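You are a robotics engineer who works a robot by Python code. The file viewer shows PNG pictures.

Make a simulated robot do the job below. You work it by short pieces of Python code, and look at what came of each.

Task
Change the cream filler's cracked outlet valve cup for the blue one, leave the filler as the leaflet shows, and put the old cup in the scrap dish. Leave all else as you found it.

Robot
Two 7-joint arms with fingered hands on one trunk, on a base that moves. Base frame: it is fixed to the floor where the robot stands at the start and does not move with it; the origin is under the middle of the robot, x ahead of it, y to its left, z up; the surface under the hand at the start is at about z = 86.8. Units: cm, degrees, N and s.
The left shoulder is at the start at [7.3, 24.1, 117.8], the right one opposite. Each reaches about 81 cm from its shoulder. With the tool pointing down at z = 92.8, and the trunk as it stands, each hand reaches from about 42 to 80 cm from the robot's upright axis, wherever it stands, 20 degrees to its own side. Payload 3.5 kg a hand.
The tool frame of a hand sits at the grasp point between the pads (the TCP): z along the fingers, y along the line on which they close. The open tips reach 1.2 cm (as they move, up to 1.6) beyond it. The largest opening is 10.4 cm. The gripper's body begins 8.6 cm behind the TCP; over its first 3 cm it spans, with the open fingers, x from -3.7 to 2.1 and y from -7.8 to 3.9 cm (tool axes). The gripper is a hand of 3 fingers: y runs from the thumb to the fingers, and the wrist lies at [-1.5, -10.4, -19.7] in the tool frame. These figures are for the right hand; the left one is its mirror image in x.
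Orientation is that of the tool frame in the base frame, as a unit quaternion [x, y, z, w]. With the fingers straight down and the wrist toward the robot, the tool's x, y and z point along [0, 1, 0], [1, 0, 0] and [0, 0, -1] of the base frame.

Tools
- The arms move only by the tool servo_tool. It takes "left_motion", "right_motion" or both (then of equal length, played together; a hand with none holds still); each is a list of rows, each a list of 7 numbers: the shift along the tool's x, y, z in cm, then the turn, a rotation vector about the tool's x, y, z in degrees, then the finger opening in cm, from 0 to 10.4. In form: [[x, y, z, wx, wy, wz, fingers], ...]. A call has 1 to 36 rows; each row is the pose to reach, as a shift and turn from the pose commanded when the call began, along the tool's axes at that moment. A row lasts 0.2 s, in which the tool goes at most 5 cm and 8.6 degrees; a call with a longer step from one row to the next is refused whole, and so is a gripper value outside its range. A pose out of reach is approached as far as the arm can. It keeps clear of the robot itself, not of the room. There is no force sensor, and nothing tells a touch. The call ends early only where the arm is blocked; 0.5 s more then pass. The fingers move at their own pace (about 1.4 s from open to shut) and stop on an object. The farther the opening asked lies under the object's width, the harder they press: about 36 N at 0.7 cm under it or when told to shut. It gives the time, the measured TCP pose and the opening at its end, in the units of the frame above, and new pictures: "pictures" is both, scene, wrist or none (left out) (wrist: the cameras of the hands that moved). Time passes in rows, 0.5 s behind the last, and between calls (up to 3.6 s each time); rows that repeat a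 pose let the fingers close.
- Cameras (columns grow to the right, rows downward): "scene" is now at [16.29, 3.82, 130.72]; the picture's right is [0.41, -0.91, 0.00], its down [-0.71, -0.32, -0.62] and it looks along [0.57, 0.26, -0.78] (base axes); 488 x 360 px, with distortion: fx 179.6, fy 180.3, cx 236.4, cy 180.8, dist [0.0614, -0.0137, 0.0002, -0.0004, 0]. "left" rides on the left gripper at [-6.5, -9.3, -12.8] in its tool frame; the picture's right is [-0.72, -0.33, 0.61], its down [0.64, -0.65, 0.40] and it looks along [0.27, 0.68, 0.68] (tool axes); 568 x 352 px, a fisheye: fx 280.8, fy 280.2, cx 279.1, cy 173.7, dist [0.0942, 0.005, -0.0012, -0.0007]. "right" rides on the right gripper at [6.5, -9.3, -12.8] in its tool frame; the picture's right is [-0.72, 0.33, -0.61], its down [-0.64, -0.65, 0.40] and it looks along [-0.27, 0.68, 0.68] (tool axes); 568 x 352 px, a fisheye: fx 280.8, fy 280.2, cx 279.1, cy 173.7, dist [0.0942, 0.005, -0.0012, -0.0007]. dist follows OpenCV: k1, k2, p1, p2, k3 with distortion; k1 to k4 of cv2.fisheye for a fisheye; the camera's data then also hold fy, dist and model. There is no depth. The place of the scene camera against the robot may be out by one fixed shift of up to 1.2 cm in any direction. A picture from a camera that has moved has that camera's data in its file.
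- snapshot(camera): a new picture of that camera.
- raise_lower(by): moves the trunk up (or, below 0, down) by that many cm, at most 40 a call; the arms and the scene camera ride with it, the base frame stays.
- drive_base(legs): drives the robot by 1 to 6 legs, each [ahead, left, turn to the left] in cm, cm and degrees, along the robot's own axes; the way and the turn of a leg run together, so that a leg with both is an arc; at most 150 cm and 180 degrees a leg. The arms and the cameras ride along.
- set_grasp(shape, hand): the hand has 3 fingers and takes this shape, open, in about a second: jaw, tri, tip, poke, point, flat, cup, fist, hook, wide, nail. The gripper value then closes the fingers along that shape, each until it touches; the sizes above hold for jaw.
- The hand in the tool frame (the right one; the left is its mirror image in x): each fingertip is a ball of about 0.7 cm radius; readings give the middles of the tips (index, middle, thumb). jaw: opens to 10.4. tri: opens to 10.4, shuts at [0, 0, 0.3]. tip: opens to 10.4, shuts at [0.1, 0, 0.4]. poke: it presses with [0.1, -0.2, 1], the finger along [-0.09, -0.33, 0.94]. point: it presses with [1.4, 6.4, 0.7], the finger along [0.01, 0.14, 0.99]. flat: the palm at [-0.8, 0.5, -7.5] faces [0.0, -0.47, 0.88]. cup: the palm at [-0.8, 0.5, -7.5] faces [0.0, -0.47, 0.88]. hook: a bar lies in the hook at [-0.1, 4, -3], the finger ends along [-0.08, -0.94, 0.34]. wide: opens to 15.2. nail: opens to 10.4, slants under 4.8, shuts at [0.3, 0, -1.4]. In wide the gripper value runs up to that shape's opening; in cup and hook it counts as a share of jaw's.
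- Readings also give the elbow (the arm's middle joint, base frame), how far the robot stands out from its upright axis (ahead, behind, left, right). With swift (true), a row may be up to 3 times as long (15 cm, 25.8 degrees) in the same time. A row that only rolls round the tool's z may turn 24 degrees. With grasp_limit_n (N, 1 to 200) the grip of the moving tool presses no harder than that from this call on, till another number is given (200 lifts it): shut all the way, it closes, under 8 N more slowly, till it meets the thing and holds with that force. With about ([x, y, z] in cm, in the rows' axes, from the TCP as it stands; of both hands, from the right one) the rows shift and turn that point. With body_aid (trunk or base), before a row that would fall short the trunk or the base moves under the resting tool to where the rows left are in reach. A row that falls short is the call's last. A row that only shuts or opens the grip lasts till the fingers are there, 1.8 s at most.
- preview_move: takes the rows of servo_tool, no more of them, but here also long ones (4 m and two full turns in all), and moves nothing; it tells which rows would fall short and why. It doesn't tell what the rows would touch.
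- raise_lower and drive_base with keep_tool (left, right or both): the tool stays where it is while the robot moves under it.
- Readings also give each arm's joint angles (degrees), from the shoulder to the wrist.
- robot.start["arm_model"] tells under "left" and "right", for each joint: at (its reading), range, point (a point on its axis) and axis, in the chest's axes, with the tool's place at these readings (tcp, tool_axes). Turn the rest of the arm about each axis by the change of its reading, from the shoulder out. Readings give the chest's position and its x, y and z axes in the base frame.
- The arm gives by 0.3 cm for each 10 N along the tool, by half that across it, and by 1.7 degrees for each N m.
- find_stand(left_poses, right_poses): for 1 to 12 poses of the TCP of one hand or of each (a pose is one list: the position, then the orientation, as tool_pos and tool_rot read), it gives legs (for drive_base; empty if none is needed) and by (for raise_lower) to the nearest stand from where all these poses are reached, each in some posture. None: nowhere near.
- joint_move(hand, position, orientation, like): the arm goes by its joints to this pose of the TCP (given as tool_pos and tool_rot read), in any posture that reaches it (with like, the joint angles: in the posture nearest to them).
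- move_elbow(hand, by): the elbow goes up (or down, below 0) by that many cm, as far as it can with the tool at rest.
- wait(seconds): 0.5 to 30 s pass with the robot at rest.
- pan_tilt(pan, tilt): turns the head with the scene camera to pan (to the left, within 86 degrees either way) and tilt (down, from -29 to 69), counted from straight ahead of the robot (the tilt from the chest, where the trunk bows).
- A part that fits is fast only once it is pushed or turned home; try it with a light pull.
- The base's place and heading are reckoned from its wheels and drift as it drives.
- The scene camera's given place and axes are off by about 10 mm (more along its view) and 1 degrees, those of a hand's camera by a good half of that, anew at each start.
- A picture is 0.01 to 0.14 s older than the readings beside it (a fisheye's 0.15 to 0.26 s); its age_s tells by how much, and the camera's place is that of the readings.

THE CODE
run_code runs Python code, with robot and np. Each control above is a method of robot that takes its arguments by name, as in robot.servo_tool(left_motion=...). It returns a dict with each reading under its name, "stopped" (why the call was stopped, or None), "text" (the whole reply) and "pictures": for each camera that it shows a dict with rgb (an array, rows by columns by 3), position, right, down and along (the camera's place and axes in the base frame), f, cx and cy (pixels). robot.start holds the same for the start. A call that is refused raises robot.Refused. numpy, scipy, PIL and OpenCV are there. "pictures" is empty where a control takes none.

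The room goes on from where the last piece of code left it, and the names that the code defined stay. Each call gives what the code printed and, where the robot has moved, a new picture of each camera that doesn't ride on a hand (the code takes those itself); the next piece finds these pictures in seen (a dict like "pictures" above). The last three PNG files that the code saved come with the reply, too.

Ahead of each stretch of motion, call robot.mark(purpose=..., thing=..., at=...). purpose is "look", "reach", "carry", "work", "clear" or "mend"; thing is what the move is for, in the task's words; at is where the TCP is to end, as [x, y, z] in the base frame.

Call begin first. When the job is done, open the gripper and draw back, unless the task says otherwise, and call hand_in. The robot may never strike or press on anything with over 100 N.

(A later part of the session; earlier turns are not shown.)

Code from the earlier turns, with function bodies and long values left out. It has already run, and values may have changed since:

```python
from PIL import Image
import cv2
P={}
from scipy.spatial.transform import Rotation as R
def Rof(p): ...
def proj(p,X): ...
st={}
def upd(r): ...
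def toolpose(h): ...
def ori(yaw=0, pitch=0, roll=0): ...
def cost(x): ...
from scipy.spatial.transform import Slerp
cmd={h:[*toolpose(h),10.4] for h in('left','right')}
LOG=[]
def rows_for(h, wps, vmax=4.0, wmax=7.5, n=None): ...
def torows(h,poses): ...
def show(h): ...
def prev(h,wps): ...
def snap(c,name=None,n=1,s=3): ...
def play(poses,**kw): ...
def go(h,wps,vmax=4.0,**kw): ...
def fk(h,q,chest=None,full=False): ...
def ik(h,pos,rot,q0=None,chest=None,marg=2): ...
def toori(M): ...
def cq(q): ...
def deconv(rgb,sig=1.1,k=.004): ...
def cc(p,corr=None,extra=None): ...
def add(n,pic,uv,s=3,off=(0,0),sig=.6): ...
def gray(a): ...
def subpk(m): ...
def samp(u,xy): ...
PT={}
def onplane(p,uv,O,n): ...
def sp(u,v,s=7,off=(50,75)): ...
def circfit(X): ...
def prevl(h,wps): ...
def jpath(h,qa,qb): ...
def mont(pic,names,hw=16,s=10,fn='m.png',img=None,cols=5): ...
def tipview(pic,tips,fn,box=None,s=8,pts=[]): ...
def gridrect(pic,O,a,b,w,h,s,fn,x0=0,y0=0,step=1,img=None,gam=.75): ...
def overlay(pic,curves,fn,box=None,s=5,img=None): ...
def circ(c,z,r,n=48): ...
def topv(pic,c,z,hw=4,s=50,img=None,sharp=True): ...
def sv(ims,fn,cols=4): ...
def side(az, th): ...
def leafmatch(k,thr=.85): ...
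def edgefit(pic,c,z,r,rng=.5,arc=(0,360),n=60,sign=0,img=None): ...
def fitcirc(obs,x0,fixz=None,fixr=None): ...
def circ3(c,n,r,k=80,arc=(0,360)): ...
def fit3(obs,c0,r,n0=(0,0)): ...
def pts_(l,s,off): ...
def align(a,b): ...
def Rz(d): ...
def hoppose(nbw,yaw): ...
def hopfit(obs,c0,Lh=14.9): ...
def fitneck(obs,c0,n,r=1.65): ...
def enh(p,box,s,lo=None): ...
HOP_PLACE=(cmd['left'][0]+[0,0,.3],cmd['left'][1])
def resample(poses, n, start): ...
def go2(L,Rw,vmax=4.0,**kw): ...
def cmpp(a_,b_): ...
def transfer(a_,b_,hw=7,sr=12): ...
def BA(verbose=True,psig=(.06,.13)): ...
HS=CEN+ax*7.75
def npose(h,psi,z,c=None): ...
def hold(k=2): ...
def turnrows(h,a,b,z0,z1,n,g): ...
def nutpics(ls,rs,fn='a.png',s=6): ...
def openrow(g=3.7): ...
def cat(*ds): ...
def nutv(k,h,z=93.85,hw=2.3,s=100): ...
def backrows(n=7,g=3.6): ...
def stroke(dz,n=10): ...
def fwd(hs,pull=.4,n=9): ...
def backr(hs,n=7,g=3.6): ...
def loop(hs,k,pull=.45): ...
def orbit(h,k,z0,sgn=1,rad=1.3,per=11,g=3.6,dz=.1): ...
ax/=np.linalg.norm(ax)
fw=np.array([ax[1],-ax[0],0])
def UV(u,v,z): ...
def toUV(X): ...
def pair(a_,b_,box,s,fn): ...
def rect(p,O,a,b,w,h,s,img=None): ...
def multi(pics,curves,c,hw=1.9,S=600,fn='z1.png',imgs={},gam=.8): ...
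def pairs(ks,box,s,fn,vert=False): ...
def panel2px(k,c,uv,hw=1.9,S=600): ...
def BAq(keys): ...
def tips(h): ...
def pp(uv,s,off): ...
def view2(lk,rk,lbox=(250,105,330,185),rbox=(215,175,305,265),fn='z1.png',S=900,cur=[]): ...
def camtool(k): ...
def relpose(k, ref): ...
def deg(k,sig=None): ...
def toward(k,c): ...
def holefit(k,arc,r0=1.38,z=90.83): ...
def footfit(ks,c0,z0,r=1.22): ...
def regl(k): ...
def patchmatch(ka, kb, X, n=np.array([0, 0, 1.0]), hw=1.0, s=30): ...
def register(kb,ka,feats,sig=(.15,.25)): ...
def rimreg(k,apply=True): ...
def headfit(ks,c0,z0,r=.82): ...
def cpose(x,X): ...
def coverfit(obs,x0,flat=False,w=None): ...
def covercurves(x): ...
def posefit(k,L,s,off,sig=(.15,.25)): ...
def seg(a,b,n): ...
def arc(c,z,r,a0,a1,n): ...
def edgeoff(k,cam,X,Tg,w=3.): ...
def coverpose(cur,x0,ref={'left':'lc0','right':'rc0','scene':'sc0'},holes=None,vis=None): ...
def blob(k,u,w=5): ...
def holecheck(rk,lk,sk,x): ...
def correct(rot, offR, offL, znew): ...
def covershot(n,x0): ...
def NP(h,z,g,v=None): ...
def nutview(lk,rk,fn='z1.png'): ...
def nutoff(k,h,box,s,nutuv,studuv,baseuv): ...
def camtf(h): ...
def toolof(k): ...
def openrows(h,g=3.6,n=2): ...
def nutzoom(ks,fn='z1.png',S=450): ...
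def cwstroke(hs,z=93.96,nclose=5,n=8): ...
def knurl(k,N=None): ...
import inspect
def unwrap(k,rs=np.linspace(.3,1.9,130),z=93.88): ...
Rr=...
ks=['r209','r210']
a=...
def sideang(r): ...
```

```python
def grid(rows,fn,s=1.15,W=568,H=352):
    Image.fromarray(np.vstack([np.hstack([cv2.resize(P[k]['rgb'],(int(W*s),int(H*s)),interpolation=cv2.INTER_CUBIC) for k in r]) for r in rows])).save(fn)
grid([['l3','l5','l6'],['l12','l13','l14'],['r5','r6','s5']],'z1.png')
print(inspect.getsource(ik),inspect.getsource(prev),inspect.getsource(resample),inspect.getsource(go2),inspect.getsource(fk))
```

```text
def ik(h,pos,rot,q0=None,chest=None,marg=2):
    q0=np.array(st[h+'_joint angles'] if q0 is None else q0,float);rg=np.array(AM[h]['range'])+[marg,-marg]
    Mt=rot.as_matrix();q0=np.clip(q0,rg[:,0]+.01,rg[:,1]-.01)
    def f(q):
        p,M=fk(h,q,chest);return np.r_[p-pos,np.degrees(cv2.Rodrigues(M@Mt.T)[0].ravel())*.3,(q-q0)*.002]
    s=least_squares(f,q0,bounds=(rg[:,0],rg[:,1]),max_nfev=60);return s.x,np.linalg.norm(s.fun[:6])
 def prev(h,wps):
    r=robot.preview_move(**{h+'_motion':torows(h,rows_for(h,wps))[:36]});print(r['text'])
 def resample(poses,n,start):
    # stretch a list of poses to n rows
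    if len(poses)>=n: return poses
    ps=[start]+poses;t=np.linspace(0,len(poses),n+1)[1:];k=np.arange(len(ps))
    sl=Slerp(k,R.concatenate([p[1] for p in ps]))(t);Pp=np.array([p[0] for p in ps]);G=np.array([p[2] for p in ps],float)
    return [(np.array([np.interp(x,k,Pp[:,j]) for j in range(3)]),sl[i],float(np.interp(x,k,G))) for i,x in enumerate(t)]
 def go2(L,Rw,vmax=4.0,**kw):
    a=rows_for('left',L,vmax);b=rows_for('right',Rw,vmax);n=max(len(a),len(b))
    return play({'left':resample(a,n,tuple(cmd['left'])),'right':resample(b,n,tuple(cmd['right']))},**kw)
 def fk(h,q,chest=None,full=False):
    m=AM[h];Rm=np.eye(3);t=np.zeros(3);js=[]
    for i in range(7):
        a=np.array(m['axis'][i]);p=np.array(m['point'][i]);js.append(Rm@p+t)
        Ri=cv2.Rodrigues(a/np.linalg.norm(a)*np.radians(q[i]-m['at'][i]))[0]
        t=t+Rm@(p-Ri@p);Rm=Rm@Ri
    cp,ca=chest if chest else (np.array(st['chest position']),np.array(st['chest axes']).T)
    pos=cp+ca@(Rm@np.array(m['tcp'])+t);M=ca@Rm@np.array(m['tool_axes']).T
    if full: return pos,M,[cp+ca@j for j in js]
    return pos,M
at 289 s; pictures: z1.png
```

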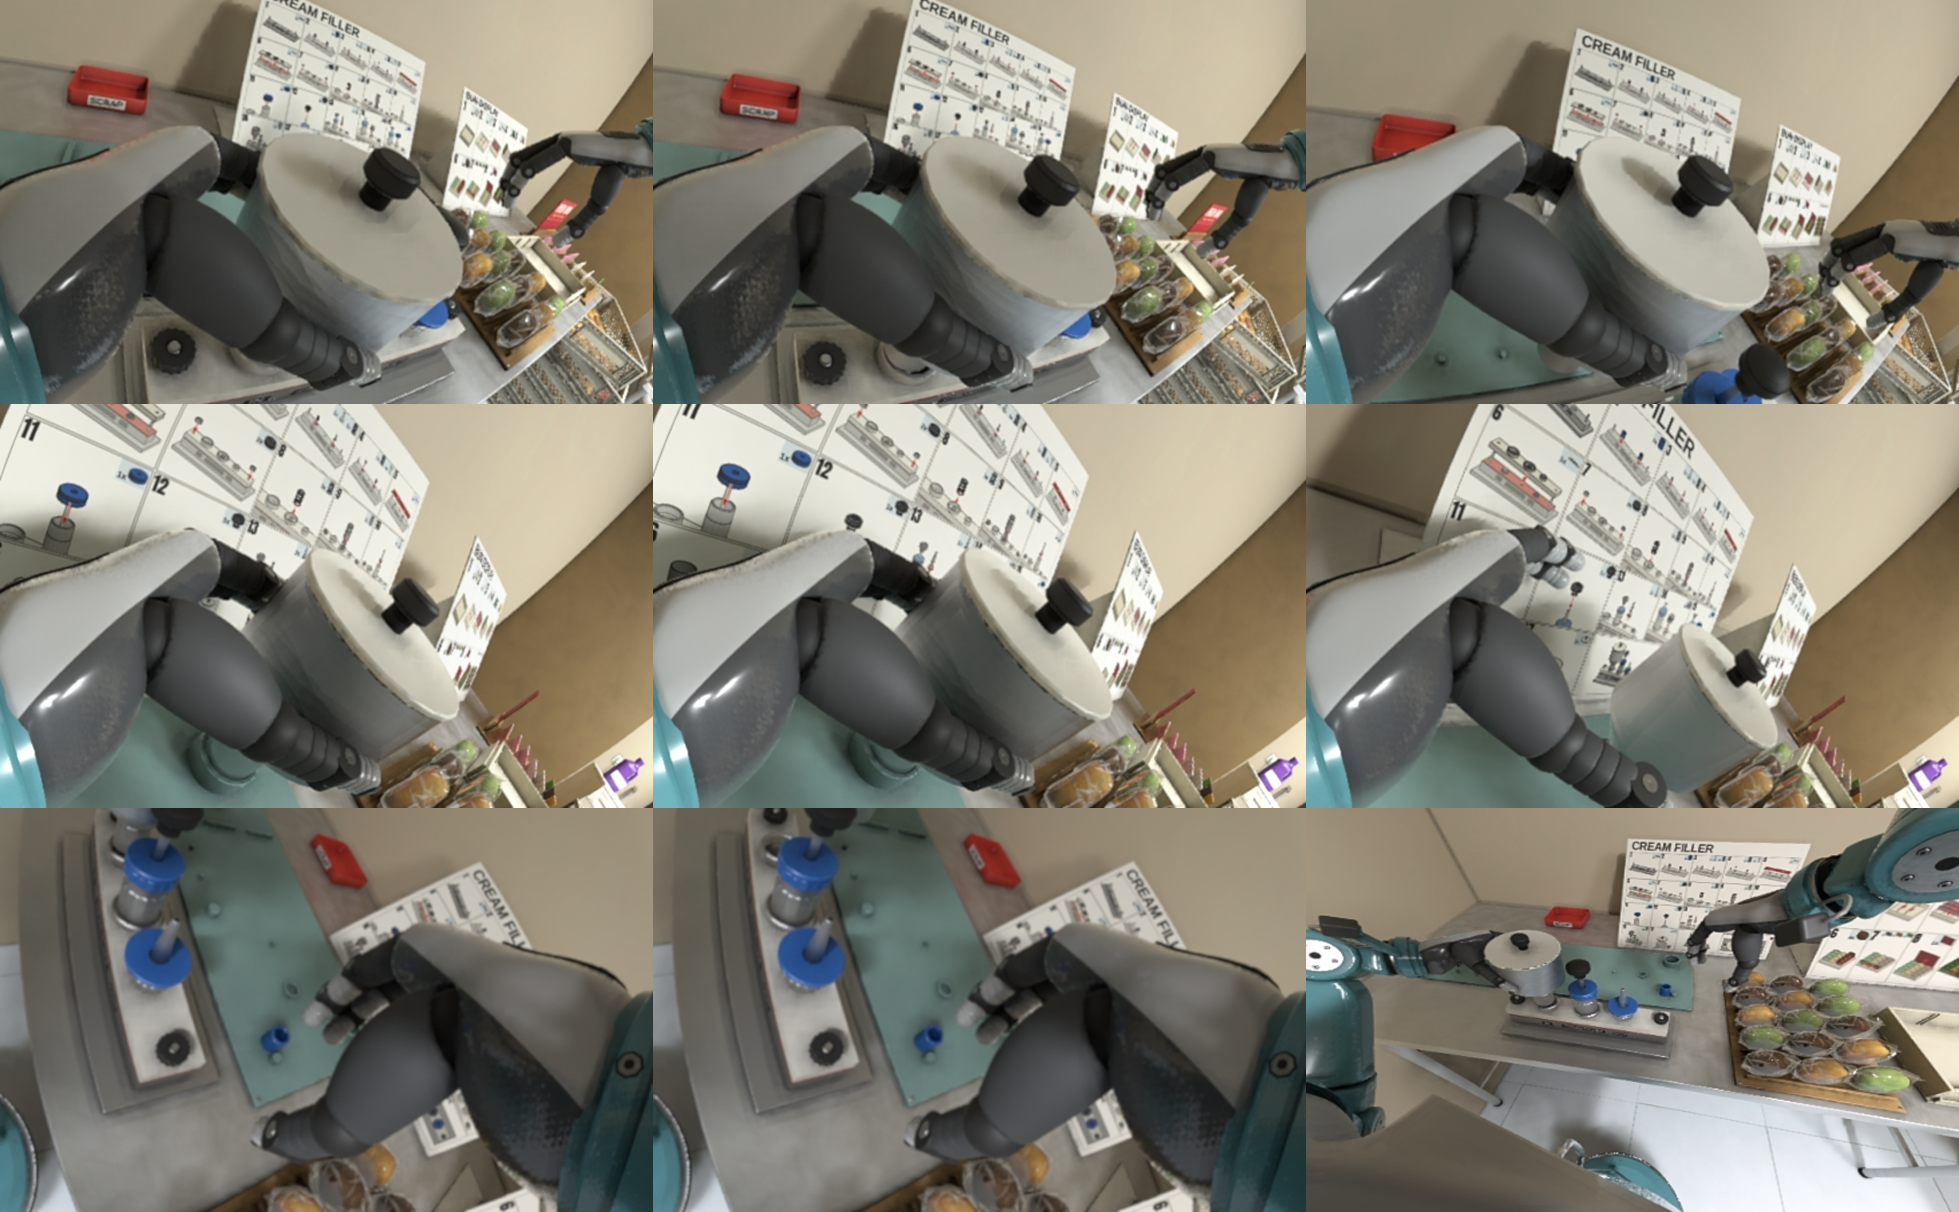

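```python
SK=np.array([37.45,29.55,93.6])
def camat(h,pos,rot):
    if h=='right': p,rt,dn,al=[6.5,-9.3,-12.8],[-0.72,0.33,-0.61],[-0.64,-0.65,0.40],[-0.27,0.68,0.68]
    else: p,rt,dn,al=[-6.5,-9.3,-12.8],[-0.72,-0.33,0.61],[0.64,-0.65,0.40],[0.27,0.68,0.68]
    q=dict(P['r211' if h=='right' else 'l202']);q['position']=np.array(pos)+rot.apply(p);q['right'],q['down'],q['along']=[rot.apply(np.array(v)/np.linalg.norm(v)) for v in (rt,dn,al)];return q
def segd(a,b,p):
    t=np.clip((p-a)@(b-a)/((b-a)@(b-a)),0,1);return np.linalg.norm(a+t*(b-a)-p)
sc=np.array(P['s79']['position'])
for pos,psi,pit in [((40,5,100),70,20),((36,8,100),75,20),((35,11,100),75,30),((34,12,99),70,35),((38,8,101),70,35),((35,13,99),65,45),((35,13,98),80,45)]:
    rot=ori(psi,pit);q=camat('right',pos,rot);qq,e=ik('right',np.array(pos,float),rot);_,_,js=fk('right',qq,full=True)
    d=SK-q['position']
    print(pos,psi,pit,'cam',np.round(q['position'],1),'dist %.1f'%np.linalg.norm(d),'px',np.round(proj(q,SK)),np.round(proj(q,SK+[0,0,14])),'ik',np.round(qq),round(e,2),'wr',np.round(js[6]),'sight',round(segd(sc,SK,js[6]),1),round(segd(sc,SK,q['position']),1))
# left path
q=np.array(st['left_joint angles'])
for name,p_,r_ in [('a',(44,38,103),ori(-100)),('b',(54,36,103),side(-130,15)),('c',(64,30,101),side(-95,50)),('pre',(69.7,23,98),side(-89,85)),('grasp',(69.8,14,96.8),side(-89,85)),('lift',(69.8,14,101),side(-89,85)),('mid',(56,26,105),side(-85,85)),('mid2',(44,31,105),side(-80,85)),('hover',(37.45,29.55,104),side(-80,85)),('seat',(37.45,29.55,102),side(-80,85)),('back',(36,38,103),side(-80,85))]:
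    q,e=ik('left',np.array(p_,float),r_,q);_,_,js=fk('left',q,full=True);print(name,np.round(q),round(e,2),'elb',np.round(js[3]),'wr',np.round(js[6]))
```

```text
(40, 5, 100) 70 20 cam [ 29.4  -5.1 108.8] dist 38.7 px [204.  95.] [276.  13.] ik [ 106.   34. -102.  127.   51.  -31.   47.] 0.0 wr [ 37.  -7. 112.] sight 24.3 20.5
(36, 8, 100) 75 20 cam [ 26.3  -3.  108.8] dist 37.6 px [239. 131.] [316.  53.] ik [ 104.   28. -100.  129.   48.  -33.   50.] 0.0 wr [ 34.  -4. 112.] sight 20.5 18.1
(35, 11, 100) 75 30 cam [ 25.   -1.3 106.4] dist 35.6 px [227. 168.] [306.  85.] ik [ 94.  27. -97. 130.  27. -34.  61.] 0.0 wr [ 33.  -3. 110.] sight 19.5 17.8
(34, 12, 99) 70 35 cam [ 22.8   0.2 104.2] dist 34.5 px [220. 173.] [301.  87.] ik [ 85.  25. -97. 134.   9. -42.  70.] 0.0 wr [ 30.  -2. 107.] sight 19.0 18.1
(38, 8, 101) 70 35 cam [ 26.8  -3.8 106.2] dist 37.2 px [182. 153.] [256.  69.] ik [ 90.  35. -95. 132.  20. -31.  63.] 0.0 wr [ 34.  -6. 109.] sight 23.2 20.2
(35, 13, 99) 65 45 cam [ 22.5   1.6 101.5] dist 32.7 px [188. 186.] [271.  93.] ik [ 75.  25. -96. 133. -12. -44.  78.] 0.0 wr [ 30.  -2. 105.] sight 19.9 18.7
(35, 13, 98) 80 45 cam [ 25.9  -1.3 100.5] dist 33.6 px [223. 201.] [302. 113.] ik [ 73.  29. -91. 124.   8. -17.  57.] 0.0 wr [ 34.  -3. 104.] sight 22.1 21.2
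a [ 96.  71. -76.  85. 125. -97. -80.] 0.0 elb [ 20.  52. 117.] wr [ 47.  45. 118.]
b [ 98.  65. -80.  77. 117. -72. -26.] 0.0 elb [ 23.  50. 117.] wr [ 52.  45. 117.]
c [ 86.  54. -77.  61. 133. -52.  -1.] 0.0 elb [ 27.  47. 114.] wr [ 58.  43. 110.]
pre [ 71.  29. -56.  25. 156. -59. -16.] 0.01 elb [ 33.  37. 106.] wr [62. 38. 98.]
grasp [ 66.  27. -58.  42. 155. -42. -14.] 0.0 elb [ 32.  36. 104.] wr [62. 29. 97.]
lift [ 70.  32. -60.  51. 154. -38.  -7.] 0.0 elb [ 32.  38. 105.] wr [ 62.  29. 101.]
mid [ 46.  69. -45.  95. 162. -28.  -5.] 0.0 elb [ 17.  51. 108.] wr [ 48.  41. 105.]
mid2 [-23.  60.  28. 116. 140. -34.  12.] 0.0 elb [  2.  51. 104.] wr [ 34.  45. 105.]
hover [-38.  49.  40. 127. 136. -37.  11.] 0.0 elb [ -4.  48. 103.] wr [ 28.  43. 104.]
seat [-36.  48.  36. 125. 136. -38.   8.] 0.0 elb [ -4.  47. 102.] wr [ 28.  43. 102.]
back [-36.  47.  47. 111. 143. -55.   5.] 0.0 elb [ -4.  48. 102.] wr [ 26.  52. 103.]
at 289 s; pictures: none, as the robot has not moved
```

```python
robot.mark(purpose='reach',thing='hopper',at=[68.8,22.3,99.0])
r=upd(robot.set_grasp(shape='wide',hand='left'));cmd['left'][2]=15.2
print(st['left_opening'],st['left_tool_pos'])
r0=cmd['left'][1];r1=side(-89,86)
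def smoothpath(p0,pts,n):
    from scipy.interpolate import CubicSpline
    Q=np.array([p0]+list(pts),float);s=np.r_[0,np.cumsum(np.linalg.norm(np.diff(Q,axis=0),axis=1))];return CubicSpline(s/s[-1],Q,bc_type='natural')
n=26;cs=smoothpath(cmd['left'][0],[(46,37.5,103.5),(58,34,103),(66,28,101),(68.8,22.3,99)],n)
L=[]
for i in range(1,n+1):
    t=i/n;az=-240+151*min(1,t*1.0);th=86*np.clip((t-.25)/.75,0,1)
    L.append((cs(t),side(az,th),15.2-2*min(1,t*2)))
ang=[np.degrees((a[1].inv()*b[1]).magnitude()) for a,b in zip([cmd['left']]+L,L)];print(np.round(ang,1))
print(robot.preview_move(left_motion=torows('left',L))['text'])
```

```text
14.9 [36.4, 35.85, 101.95]
[5.8 5.8 5.8 5.8 5.8 5.8 6.2 7.3 7.3 7.3 7.3 7.3 7.3 7.3 7.3 7.3 7.3 7.3 7.3 7.3 7.3 7.3 7.3 7.3 7.3 7.3]
left hand would fall short: row 12, 13, 14, 15, 16, 17, 18, 19, 20, 21, 22, 23, 24, 25, 26 (row 12: joint 6 at its end (1 is at the shoulder); short by 0.8 cm and 4.0 degrees; another posture of the arm reaches the last pose; with body_aid the robot looks for a place from which the rows are in reach)
left fingertips at the last pose, as now bent (base frame): [[77.1, 23.8, 99.8], [76.9, 23.5, 98.0], [60.7, 23.5, 99.1]]
at 290 s; pictures: scene
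```

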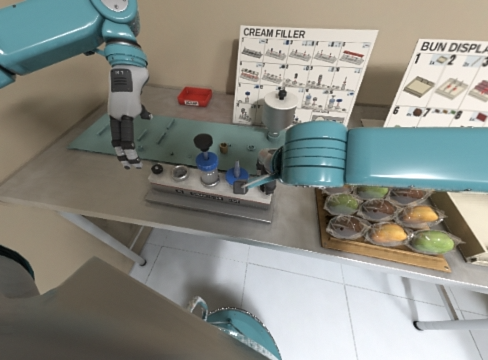

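```python
def lpath(n=26,t0=0.,zz=(102.5,102,100.5)):
    cs=smoothpath(cmd['left'][0],[(46,37.5,zz[0]),(58,34,zz[1]),(66,28,zz[2]),(68.8,22.3,99)],n);L=[]
    for i in range(1,n+1):
        t=i/n;psi=-150+151*t;th=86*np.clip((t-t0)/(1-t0),0,1)
        T=side(-89,th)*side(-89,0).inv()
        L.append((cs(t),T*ori(psi),15.2-2*min(1,t*2)))
    return L
for t0 in (0,.15):
    L=lpath(24,t0);ang=[np.degrees((a[1].inv()*b[1]).magnitude()) for a,b in zip([cmd['left']]+L,L)];print(max(ang))
    print(robot.preview_move(left_motion=torows('left',L))['text'])
    q=np.array(st['left_joint angles'])
    for p_,r_,g in L[2::3]:
        q,e=ik('left',p_,r_,q);_,_,js=fk('left',q,full=True);print(np.round(q),round(e,2),'elb',np.round(js[3]),'wr',np.round(js[6]),'tips',np.round(p_+r_.apply([0,9,0])),np.round(p_+r_.apply([0,-9,0])))
```

```text
7.23964371538621
every row is in reach
left fingertips at the last pose, as now bent (base frame): [[77.1, 23.8, 99.8], [76.9, 23.5, 98.0], [60.7, 23.5, 99.1]]
[  93.   68.  -76.   82.  132. -110. -108.] 0.0 elb [ 21.  51. 116.] wr [ 47.  44. 117.] tips [ 35.  30. 104.] [ 47.  44. 101.]
[  90.   64.  -74.   63.  140. -106. -105.] 0.0 elb [ 23.  50. 116.] wr [ 50.  49. 115.] tips [ 42.  30. 106.] [49. 45. 99.]
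[  86.   58.  -73.   48.  149. -102.  -97.] 0.0 elb [ 26.  48. 114.] wr [ 52.  51. 112.] tips [ 50.  29. 107.] [51. 44. 98.]
[ 83.  51. -71.  36. 158. -96. -86.] 0.0 elb [ 28.  46. 112.] wr [ 55.  51. 109.] tips [ 58.  29. 108.] [53. 42. 96.]
[ 79.  45. -66.  30. 162. -87. -71.] 0.0 elb [ 30.  44. 110.] wr [ 57.  49. 105.] tips [ 65.  29. 108.] [55. 37. 96.]
[ 75.  41. -61.  29. 162. -75. -54.] 0.0 elb [ 30.  42. 108.] wr [ 59.  46. 103.] tips [ 71.  28. 106.] [57. 33. 96.]
[ 71.  38. -59.  35. 162. -62. -35.] 0.0 elb [ 31.  41. 107.] wr [ 60.  42. 100.] tips [ 75.  26. 103.] [58. 27. 97.]
[ 70.  35. -61.  39. 162. -52. -15.] 0.0 elb [ 31.  39. 106.] wr [61. 38. 99.] tips [78. 22. 99.] [60. 22. 99.]
7.572266282508902
every row is in reach
left fingertips at the last pose, as now bent (base frame): [[77.1, 23.8, 99.8], [76.9, 23.5, 98.0], [60.7, 23.5, 99.1]]
[  96.   66.  -77.   87.  125. -111. -101.] 0.0 elb [ 22.  51. 117.] wr [ 47.  41. 118.] tips [ 35.  30. 102.] [ 47.  44. 102.]
[  93.   64.  -75.   70.  131. -105.  -98.] 0.0 elb [ 23.  50. 116.] wr [ 50.  46. 117.] tips [ 42.  29. 104.] [ 49.  46. 101.]
[ 89.  59. -73.  55. 141. -99. -92.] 0.0 elb [ 25.  49. 115.] wr [ 52.  49. 114.] tips [ 50.  29. 106.] [51. 45. 99.]
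[ 85.  54. -71.  44. 150. -91. -82.] 0.0 elb [ 27.  47. 113.] wr [ 55.  50. 111.] tips [ 58.  28. 107.] [53. 42. 97.]
[ 80.  48. -69.  36. 158. -82. -70.] 0.0 elb [ 29.  45. 111.] wr [ 57.  49. 107.] tips [ 65.  28. 107.] [55. 38. 96.]
[ 76.  43. -65.  34. 162. -72. -54.] 0.0 elb [ 30.  43. 109.] wr [ 59.  46. 104.] tips [ 71.  28. 106.] [57. 33. 96.]
[ 72.  39. -61.  37. 162. -60. -35.] 0.0 elb [ 30.  41. 107.] wr [ 60.  42. 101.] tips [ 75.  26. 103.] [58. 27. 97.]
[ 70.  35. -61.  39. 162. -52. -15.] 0.0 elb [ 31.  39. 106.] wr [61. 38. 99.] tips [78. 22. 99.] [60. 22. 99.]
at 290 s; pictures: scene
```

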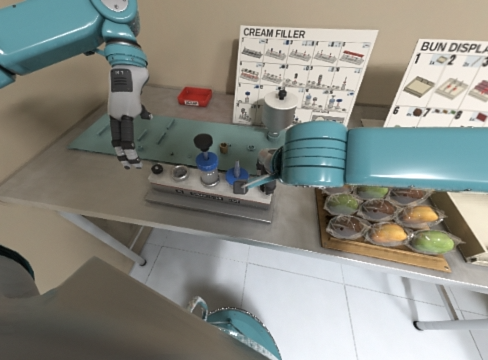

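```python
robot.mark(purpose='reach',thing='hopper',at=[68.8,22.3,99.0])
L=lpath(23,.12);L+=[L[-1]]
pr,rr,_=cmd['right'];WATCH=(np.array([36.,8,100]),ori(75,20))
Rr=[(pr,rr,3.8)]*4+[(pr+[0,0,1.2],rr,3.8),(pr+[0,-.2,3],rr,3.8)]
sl=Slerp([0,1],R.concatenate([rr,WATCH[1]]));p1=pr+[0,-.2,3]
for i in range(1,9):
    t=i/8;Rr.append((p1+(WATCH[0]-p1)*np.array([t,t,np.sqrt(t)])+np.array([0,-2*np.sin(np.pi*t),0]),sl(t),3.8))
print(robot.preview_move(left_motion=torows('left',L),right_motion=torows('right',Rr+[Rr[-1]]*(len(L)-len(Rr))))['text'][:300])
r=play({'left':L,'right':Rr},grasp_limit_n=25)
print(st['left_elbow'],st['chest position'])
snap('left','l210',4,2);snap('right','r212',8,2);snap('scene','s210',4,0)
```

```text
every row is in reach
left fingertips at the last pose, as now bent (base frame): [[77.1, 23.8, 99.8], [76.9, 23.5, 98.0], [60.7, 23.5, 99.1]]
right fingertips at the last pose, as now bent (base frame): [[35.8, 9.8, 100.3], [37.6, 9.6, 100.3], [36.2, 6.6, 99.3]]
left pos [69.06 22.3  99.12] err [0.26 0.   0.12] rerr [-0.04 -0.33  0.19] open 13.16 J [65.3, 31.5, -43.5, 37.7, 143.4, -54.8, -9.2]
right pos [ 35.97   7.99 100.05] err [-0.03 -0.01  0.05] rerr [-0.27 -0.09 -0.19] open 3.72 J [99.2, 29.0, -95.0, 129.2, 51.1, -37.6, 44.5]
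[30.96, 38.14, 104.09] [5.46, 0.09, 117.6]
at 295 s; pictures: scene, l210.png, r212.png
```

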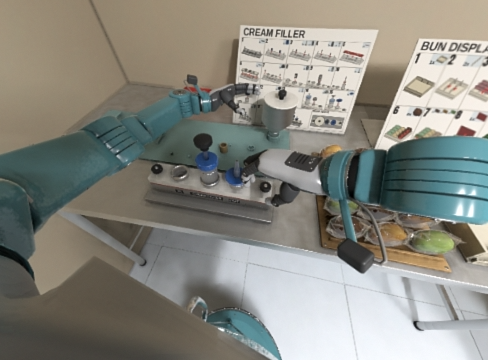

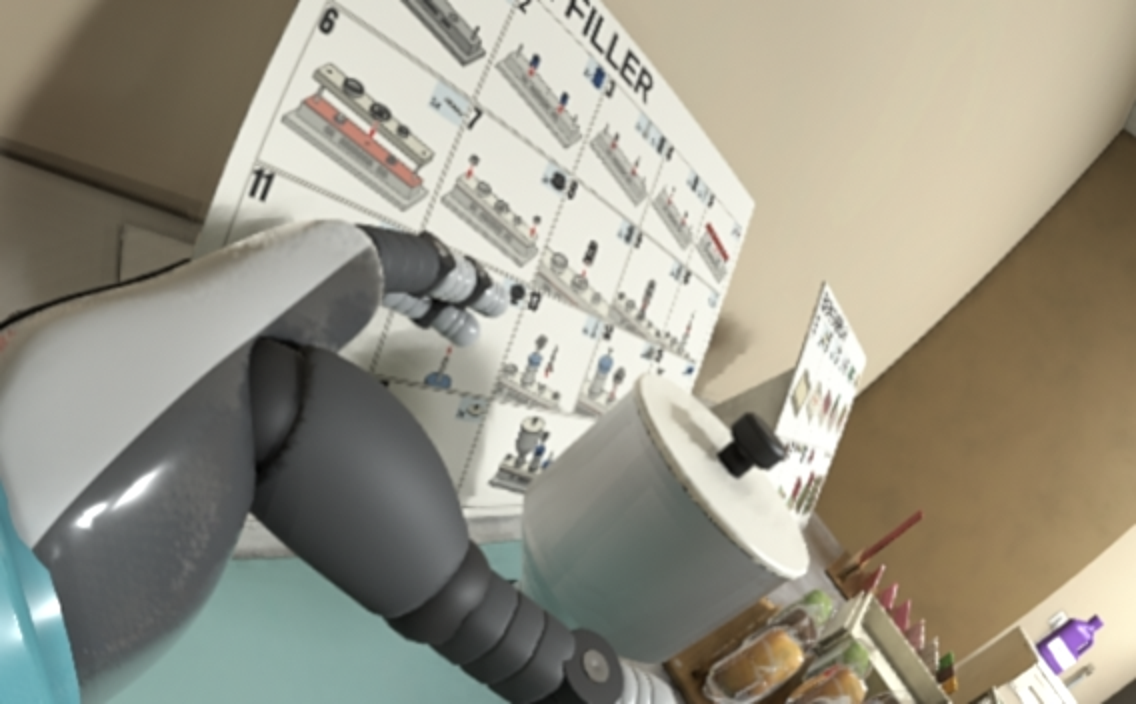

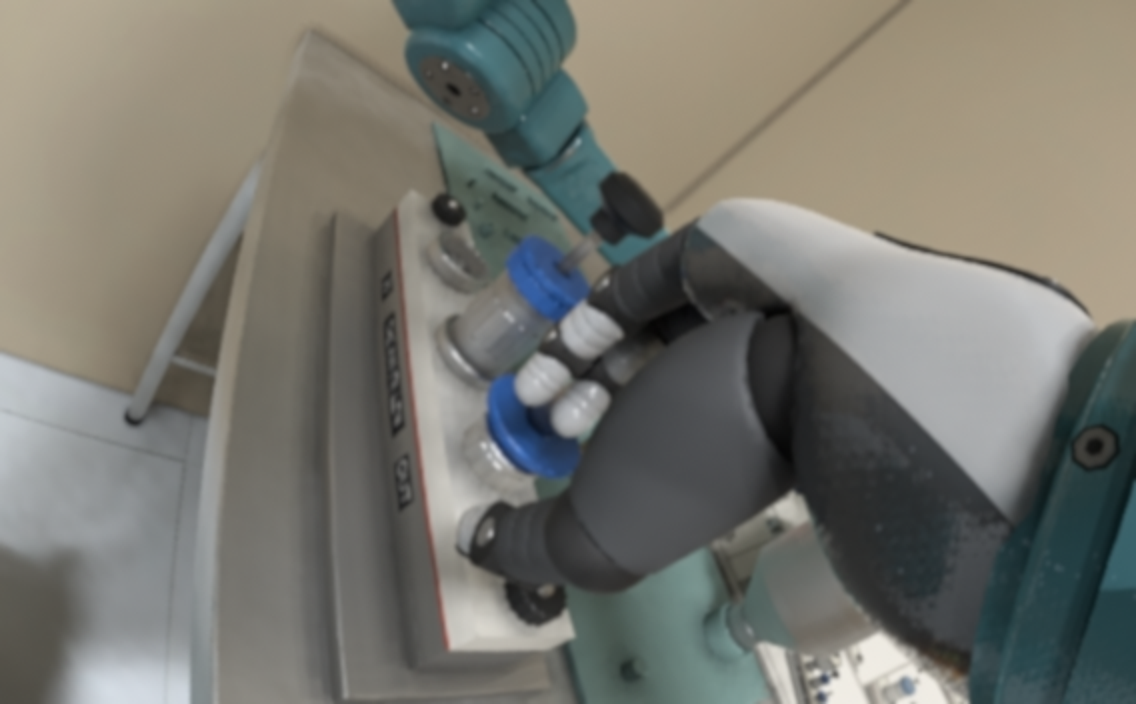

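```python
c0=np.array([69.7,13.65,101.5])
obs={}
for k in ('l210','l14','l13','s210'):
    e=edgefit(k,c0,101.5,5.25,.7,arc=(0,360),n=90);obs[k]=e
x,m=fit3([(k,obs[k],0,5.25) for k in ('l210',)],c0,5.25);print(x,m)
for k in ('l14','l13','s210'):
    y,m=fit3([(k,obs[k],0,5.25)],c0,5.25);print(k,y,m)
n=np.array([x[3],x[4],1]);n/=np.linalg.norm(n)
cur=[circ3(x[:3],n,5.25),circ3(x[:3]-n*7.5,n,5.0),circ3(x[:3]-n*12.5,n,1.8),x[None,:3]+n*2]
multi(['l210','l14','s210'],cur,x[:3]-n*5,hw=10,S=650)
```

```text
[ 69.86  13.41 101.33  -0.02   0.  ] 0.06554339410737421
l14 [ 69.78  13.88 101.46  -0.01   0.01] 0.09133603843057578
l13 [ 69.76  13.54 101.36  -0.01   0.  ] 0.13185969232234934
s210 [72.33 13.98 99.81 -0.06 -0.03] 0.019507319504184793
at 295 s; pictures: z1.png
```

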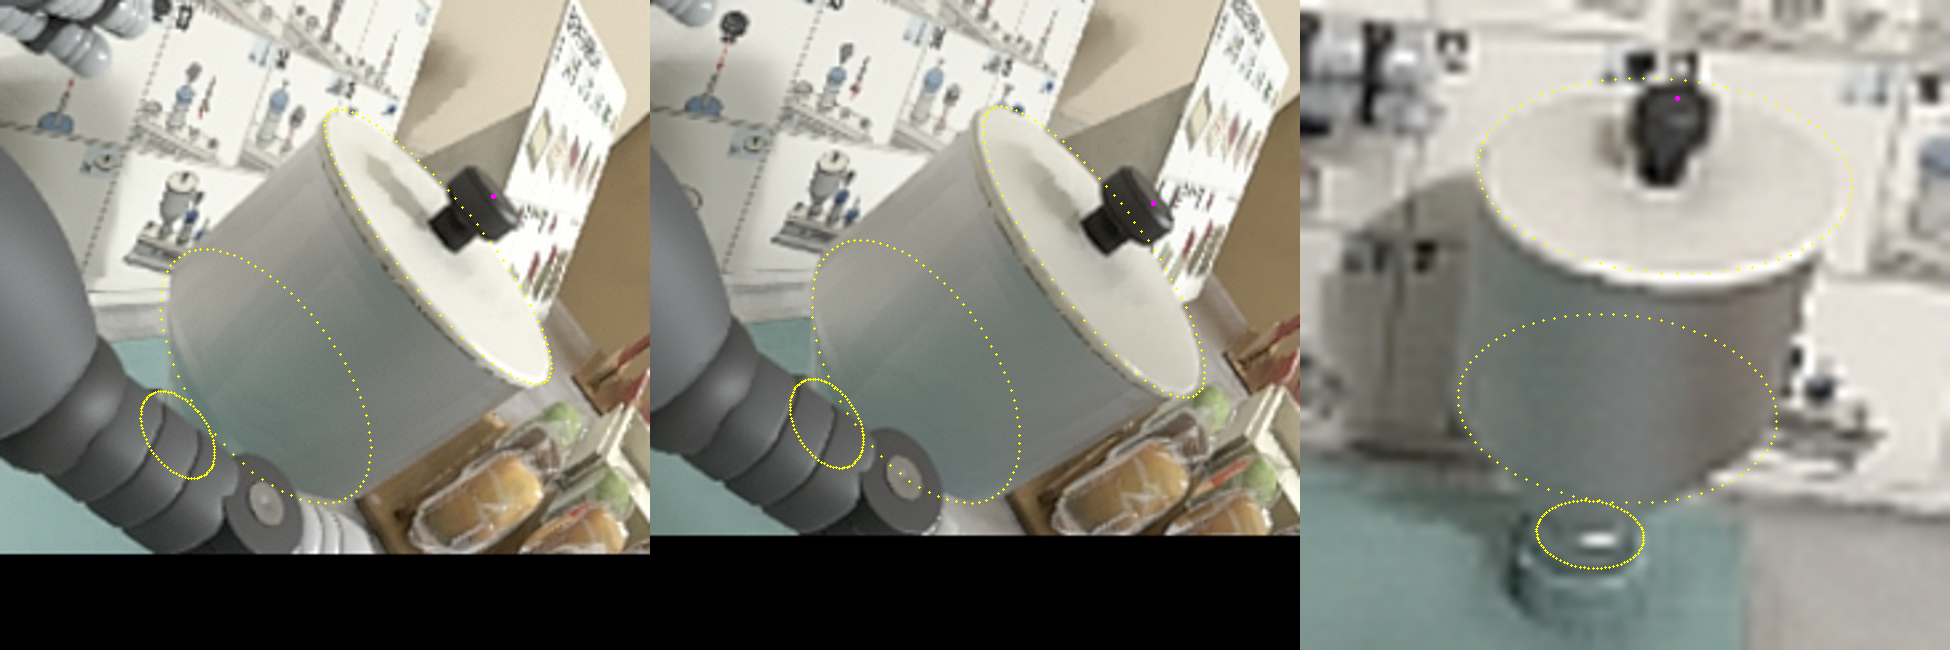

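```python
G=np.array([69.9,13.95,96.6]);r1=side(-89,86)
robot.mark(purpose='reach',thing='hopper',at=G.tolist())
r=go('left',[((69.5,19.5,97.6),r1,13.2,3.),((69.85,15.5,96.7),r1,13.2,2.2),(G,r1,13.2,1.)]+hold(1))
print(st['left_elbow'],st['left_fingertips'])
snap('left','l211',4,2)
e=edgefit('l211',x[:3],x[2],5.25,.6,arc=(0,360),n=120);y,m=fit3([('l211',e,0,5.25)],x[:3],5.25);print(y,m)
pt,rt=toolpose('left');n=np.array([y[3],y[4],1]);print('axis at grip in tool',rt.inv().apply(y[:3]-n*(y[2]-pt[2])-pt))
```

```text
left pos [70.08 14.02 96.64] err [0.18 0.07 0.04] rerr [ 0.02 -0.27  0.14] open 13.16 J [62.9, 23.3, -42.9, 40.0, 139.8, -46.0, -10.3]
[31.85, 33.9, 102.14] [[-0.61, 7.17, -0.6], [1.05, 7.32, -0.53], [0.06, -7.36, -0.56]]
[ 69.83  13.42 101.24  -0.01   0.01] 0.14355817480726574
axis at grip in tool [-0.05 -0.24  0.64]
at 296 s; pictures: scene, l211.png
```

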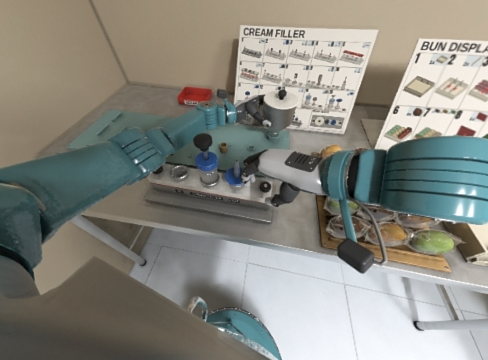

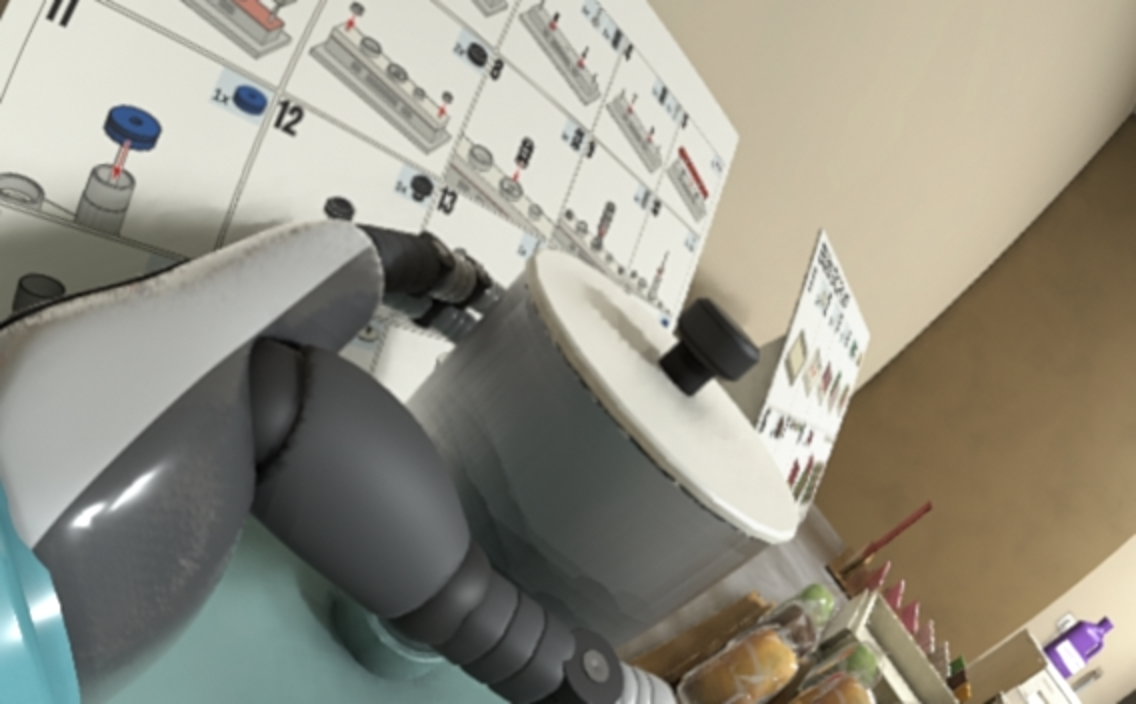

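```python
G=np.array([69.88,13.65,96.6])
robot.mark(purpose='reach',thing='hopper',at=G.tolist())
r=play({'left':[(G,r1,12.2),(G,r1,11.),(G,r1,10.),(G,r1,9.),(G,r1,8.5),(G,r1,8.5),(G,r1,8.5)]},grasp_limit_n=25)
print(st['left_fingertips'],st['left_opening'])
snap('left','l212',4,0)
robot.mark(purpose='carry',thing='hopper',at=(G+[0,0,4]).tolist())
r=go('left',[(G+[0,0,1],r1,8.5,.5),(G+[0,0,4],r1,8.5,1.)]+hold(1),grasp_limit_n=25)
print(st['left_fingertips'],st['left_opening'],st['left_elbow'])
snap('left','l213',4,2);snap('scene','s213',4,0);snap('right','r213',4,0)
pairs(['l211','l212','l213'],(150,80,450,352),2.2,'z1.png')
```

```text
left pos [70.05 13.65 96.69] err [0.17 0.   0.09] rerr [0.18 0.02 0.09] open 9.45 J [62.8, 23.3, -43.1, 40.5, 139.5, -45.6, -9.7]
[[-0.65, 4.9, 0.35], [1.11, 5.04, 0.48], [-0.01, -5.97, 0.09]] 9.45
left pos [ 69.99  13.52 100.66] err [ 0.11 -0.13  0.06] rerr [ 0.13 -0.15  0.14] open 9.56 J [64.0, 27.5, -45.0, 50.1, 136.8, -41.2, -0.9]
[[-0.65, 4.9, 0.34], [1.11, 5.04, 0.48], [0.17, -5.88, 0.22]] 9.56 [31.55, 36.51, 103.15]
at 301 s; pictures: scene, l213.png, z1.png
```

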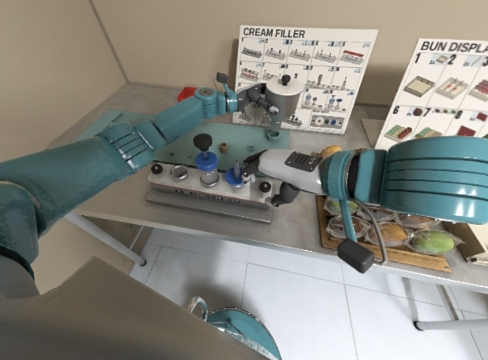

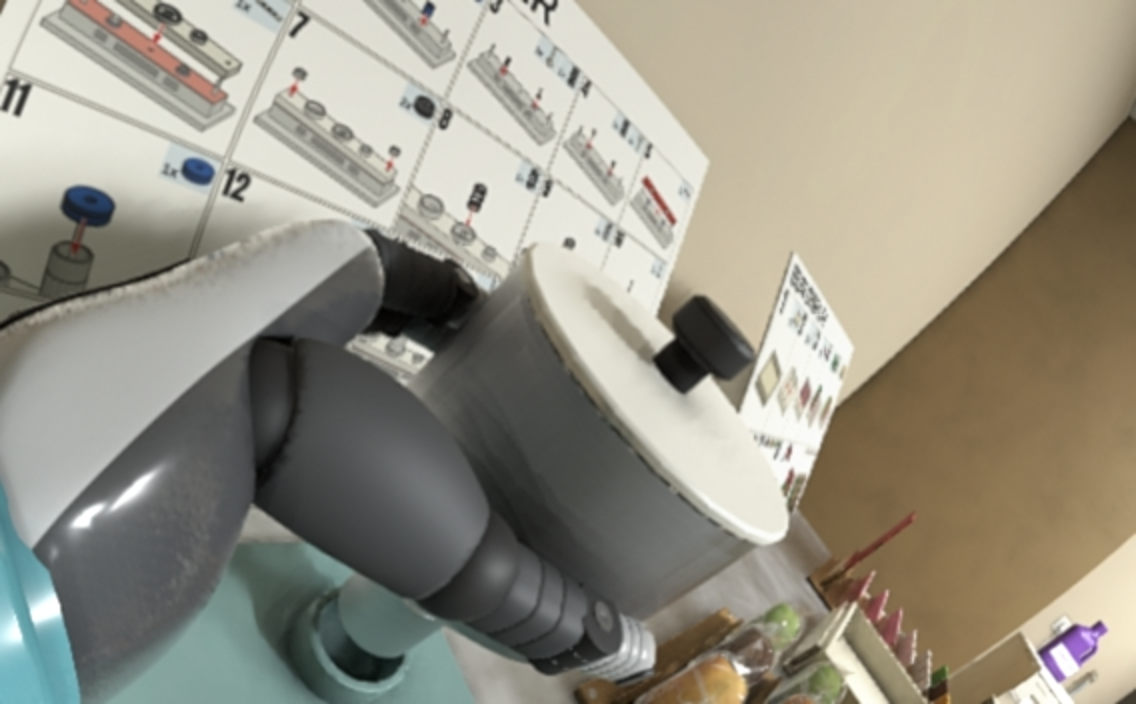

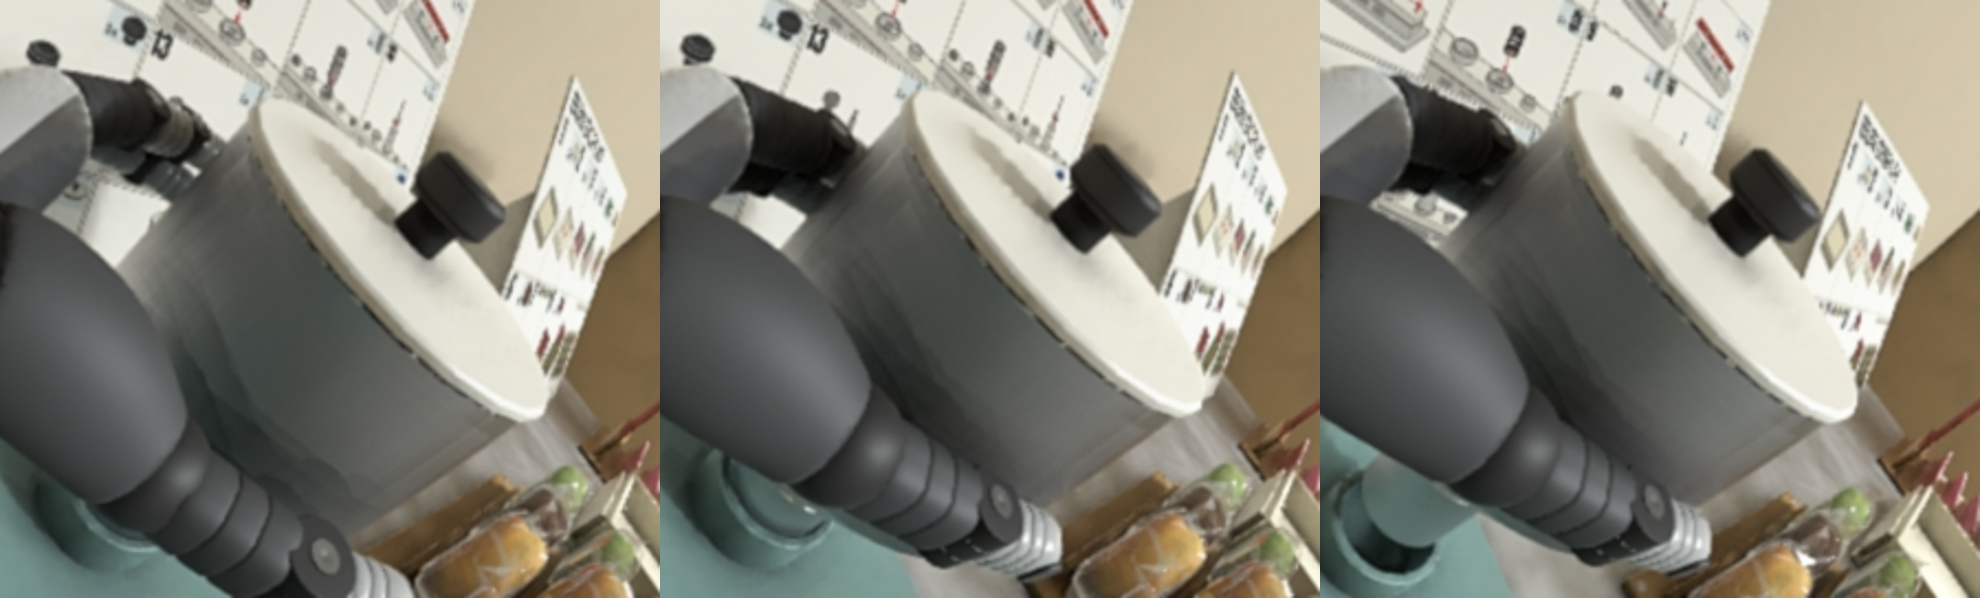

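```python
r2=side(-80,86)
# neck relative to the tool, first guess
nk=r1.inv().apply(np.array([69.75,13.6,86.8])-np.array([70.05,13.65,96.69]));print(nk,ax,fw)
HV=np.array([37.45,29.55,94.9])-r2.apply(nk)+np.array([-.1,.5,0]);print(HV)
n=20;cs=smoothpath(cmd['left'][0],[(66,18.5,102.3),(57,27,104.6),(46,31.6,105.3),HV],n)
ss=lambda t:t-np.sin(2*np.pi*t)/(2*np.pi)*.75
L=[(cs(ss(i/n)),side(-89+9*ss(i/n),86),8.5) for i in range(1,n+1)]
print(np.round([np.linalg.norm(a[0]-b[0]) for a,b in zip([cmd['left']]+L,L)],1))
print('knob dist',np.round([np.linalg.norm(p[0][:2]-[39.3,21.8]) for p in L],1))
print(robot.preview_move(left_motion=torows('left',L))['text'])
```

```text
[ 9.86 -0.3   0.73] [-0.22  0.97  0.  ] [0.97 0.22 0.  ]
[ 37.64  30.15 104.79]
[0.5 0.7 0.9 1.3 1.7 2.2 2.6 3.  3.3 3.5 3.6 3.4 3.  2.6 2.2 1.8 1.3 1.  0.7 0.5]
knob dist [31.3 30.8 30.1 29.1 27.8 26.3 24.4 22.4 20.2 18.  16.  14.2 12.6 11.3 10.2  9.4  8.9  8.7  8.6  8.5]
every row is in reach
left fingertips at the last pose, as now bent (base frame): [[42.7, 30.7, 105.4], [42.8, 30.7, 103.7], [32.0, 29.0, 104.6]]
at 301 s; pictures: scene
```

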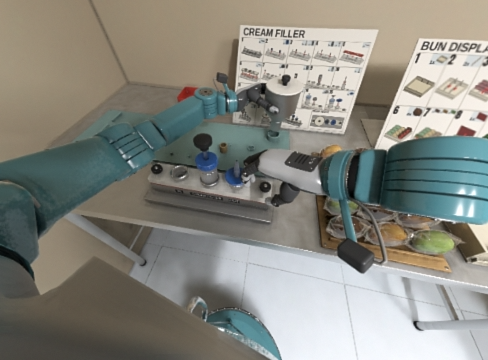

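```python
robot.mark(purpose='carry',thing='hopper',at=HV.tolist())
r=play({'left':L+[L[-1]]},grasp_limit_n=25)
print(st['left_fingertips'],st['left_opening'],st['left_elbow'])
snap('left','l214',8,2);snap('scene','s214',6,0);snap('right','r214',10,2)
```

```text
left pos [ 37.77  30.   104.69] err [ 0.13 -0.15 -0.1 ] rerr [0.18 0.18 0.05] open 9.54 J [-33.5, 47.1, 40.4, 126.0, 132.5, -40.5, 16.5]
[[-0.68, 4.87, 0.25], [1.11, 5.04, 0.48], [0.16, -5.78, 0.14]] 9.54 [-3.97, 47.72, 101.58]
at 305 s; pictures: scene, l214.png, r214.png
```

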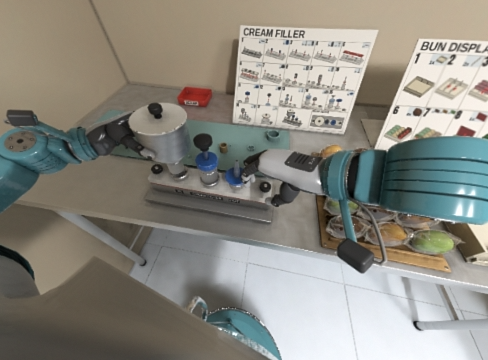

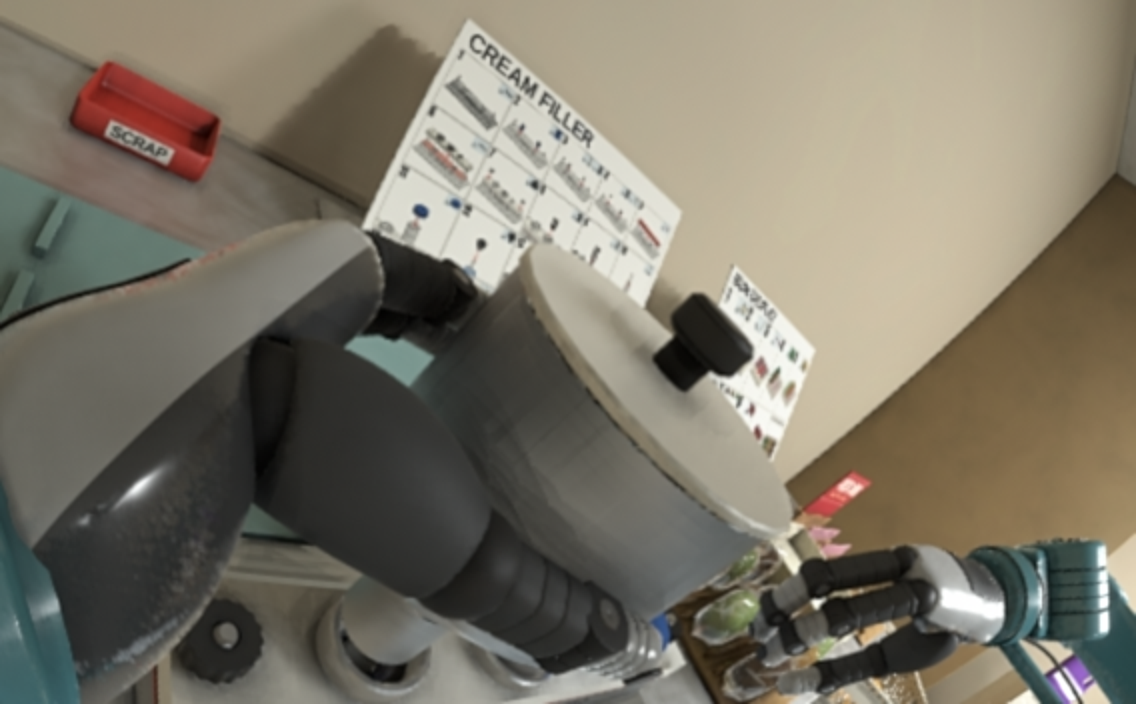

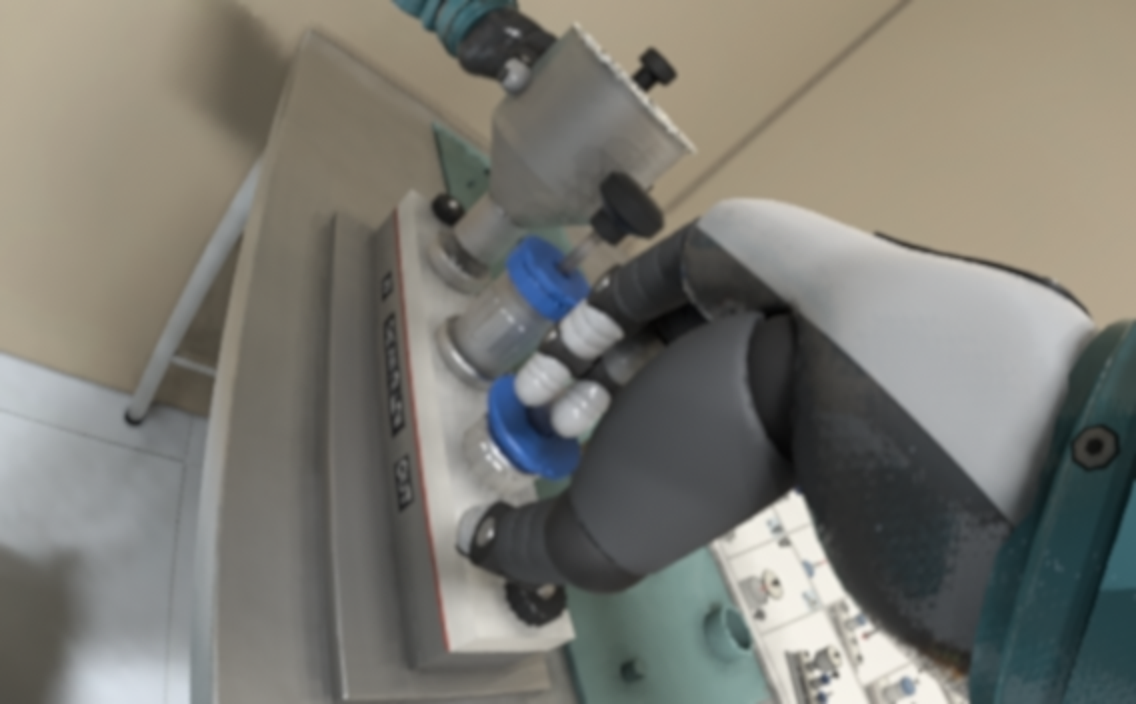

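```python
def vview(k,c,hw=3.2,hh=3.6,S=110,img=None):
    # picture laid on the upright plane through c that faces the camera
    p=cc(k);d=np.array(c)-p['position'];d[2]=0;d/=np.linalg.norm(d);rt=np.array([d[1],-d[0],0])
    xs=np.arange(-hw,hw,1/S);zs=np.arange(hh,-hh,-1/S);X=np.array(c)+xs[None,:,None]*rt+zs[:,None,None]*np.array([0,0,1.])
    u=proj(p,X.reshape(-1,3)).reshape(len(zs),len(xs),2).astype(np.float32)
    t=cv2.remap(deg(k) if img is None else img,u[...,0],u[...,1],cv2.INTER_CUBIC)
    def to(Y):
        Y=np.atleast_2d(Y);r_=Y-p['position'];s_=((np.array(c)-p['position'])@d)/(r_@d);Z=p['position']+r_*s_[:,None]-c
        return np.c_[(Z@rt+hw)*S,(hh-Z[:,2])*S]
    return t,to,d,rt
def vshow(ks,c,curves=[],fn='z1.png',gain=1.5,**kw):
    o=[]
    for k in ks:
        t,to,d,rt=vview(k,c,**kw);t=np.clip((t.astype(float)-30)*gain,0,255).astype(np.uint8);print(k,'dir',np.round(d,2),'right',np.round(rt,2))
        for cv in (curves[k] if isinstance(curves,dict) else curves):
            for q in to(cv): cv2.circle(t,(int(q[0]),int(q[1])),1,(255,255,0),-1)
        o.append(t)
    Image.fromarray(np.hstack(o)).save(fn)
C=np.array([37.45,29.55,94.3])
vshow(['l214','r214'],C,S=140)
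vshow(['l214','r214'],C,[circ(C,93.6,1.95),circ(C,93.6,2.3),circ(C,92.55,2.3),circ([37.5,29.95],94.8,1.8)],'z2.png',S=140)
```

```text
l214 dir [ 0.7  -0.71  0.  ] right [-0.71 -0.7   0.  ]
r214 dir [0.31 0.95 0.  ] right [ 0.95 -0.31  0.  ]
l214 dir [ 0.7  -0.71  0.  ] right [-0.71 -0.7   0.  ]
r214 dir [0.31 0.95 0.  ] right [ 0.95 -0.31  0.  ]
at 305 s; pictures: z1.png, z2.png
```

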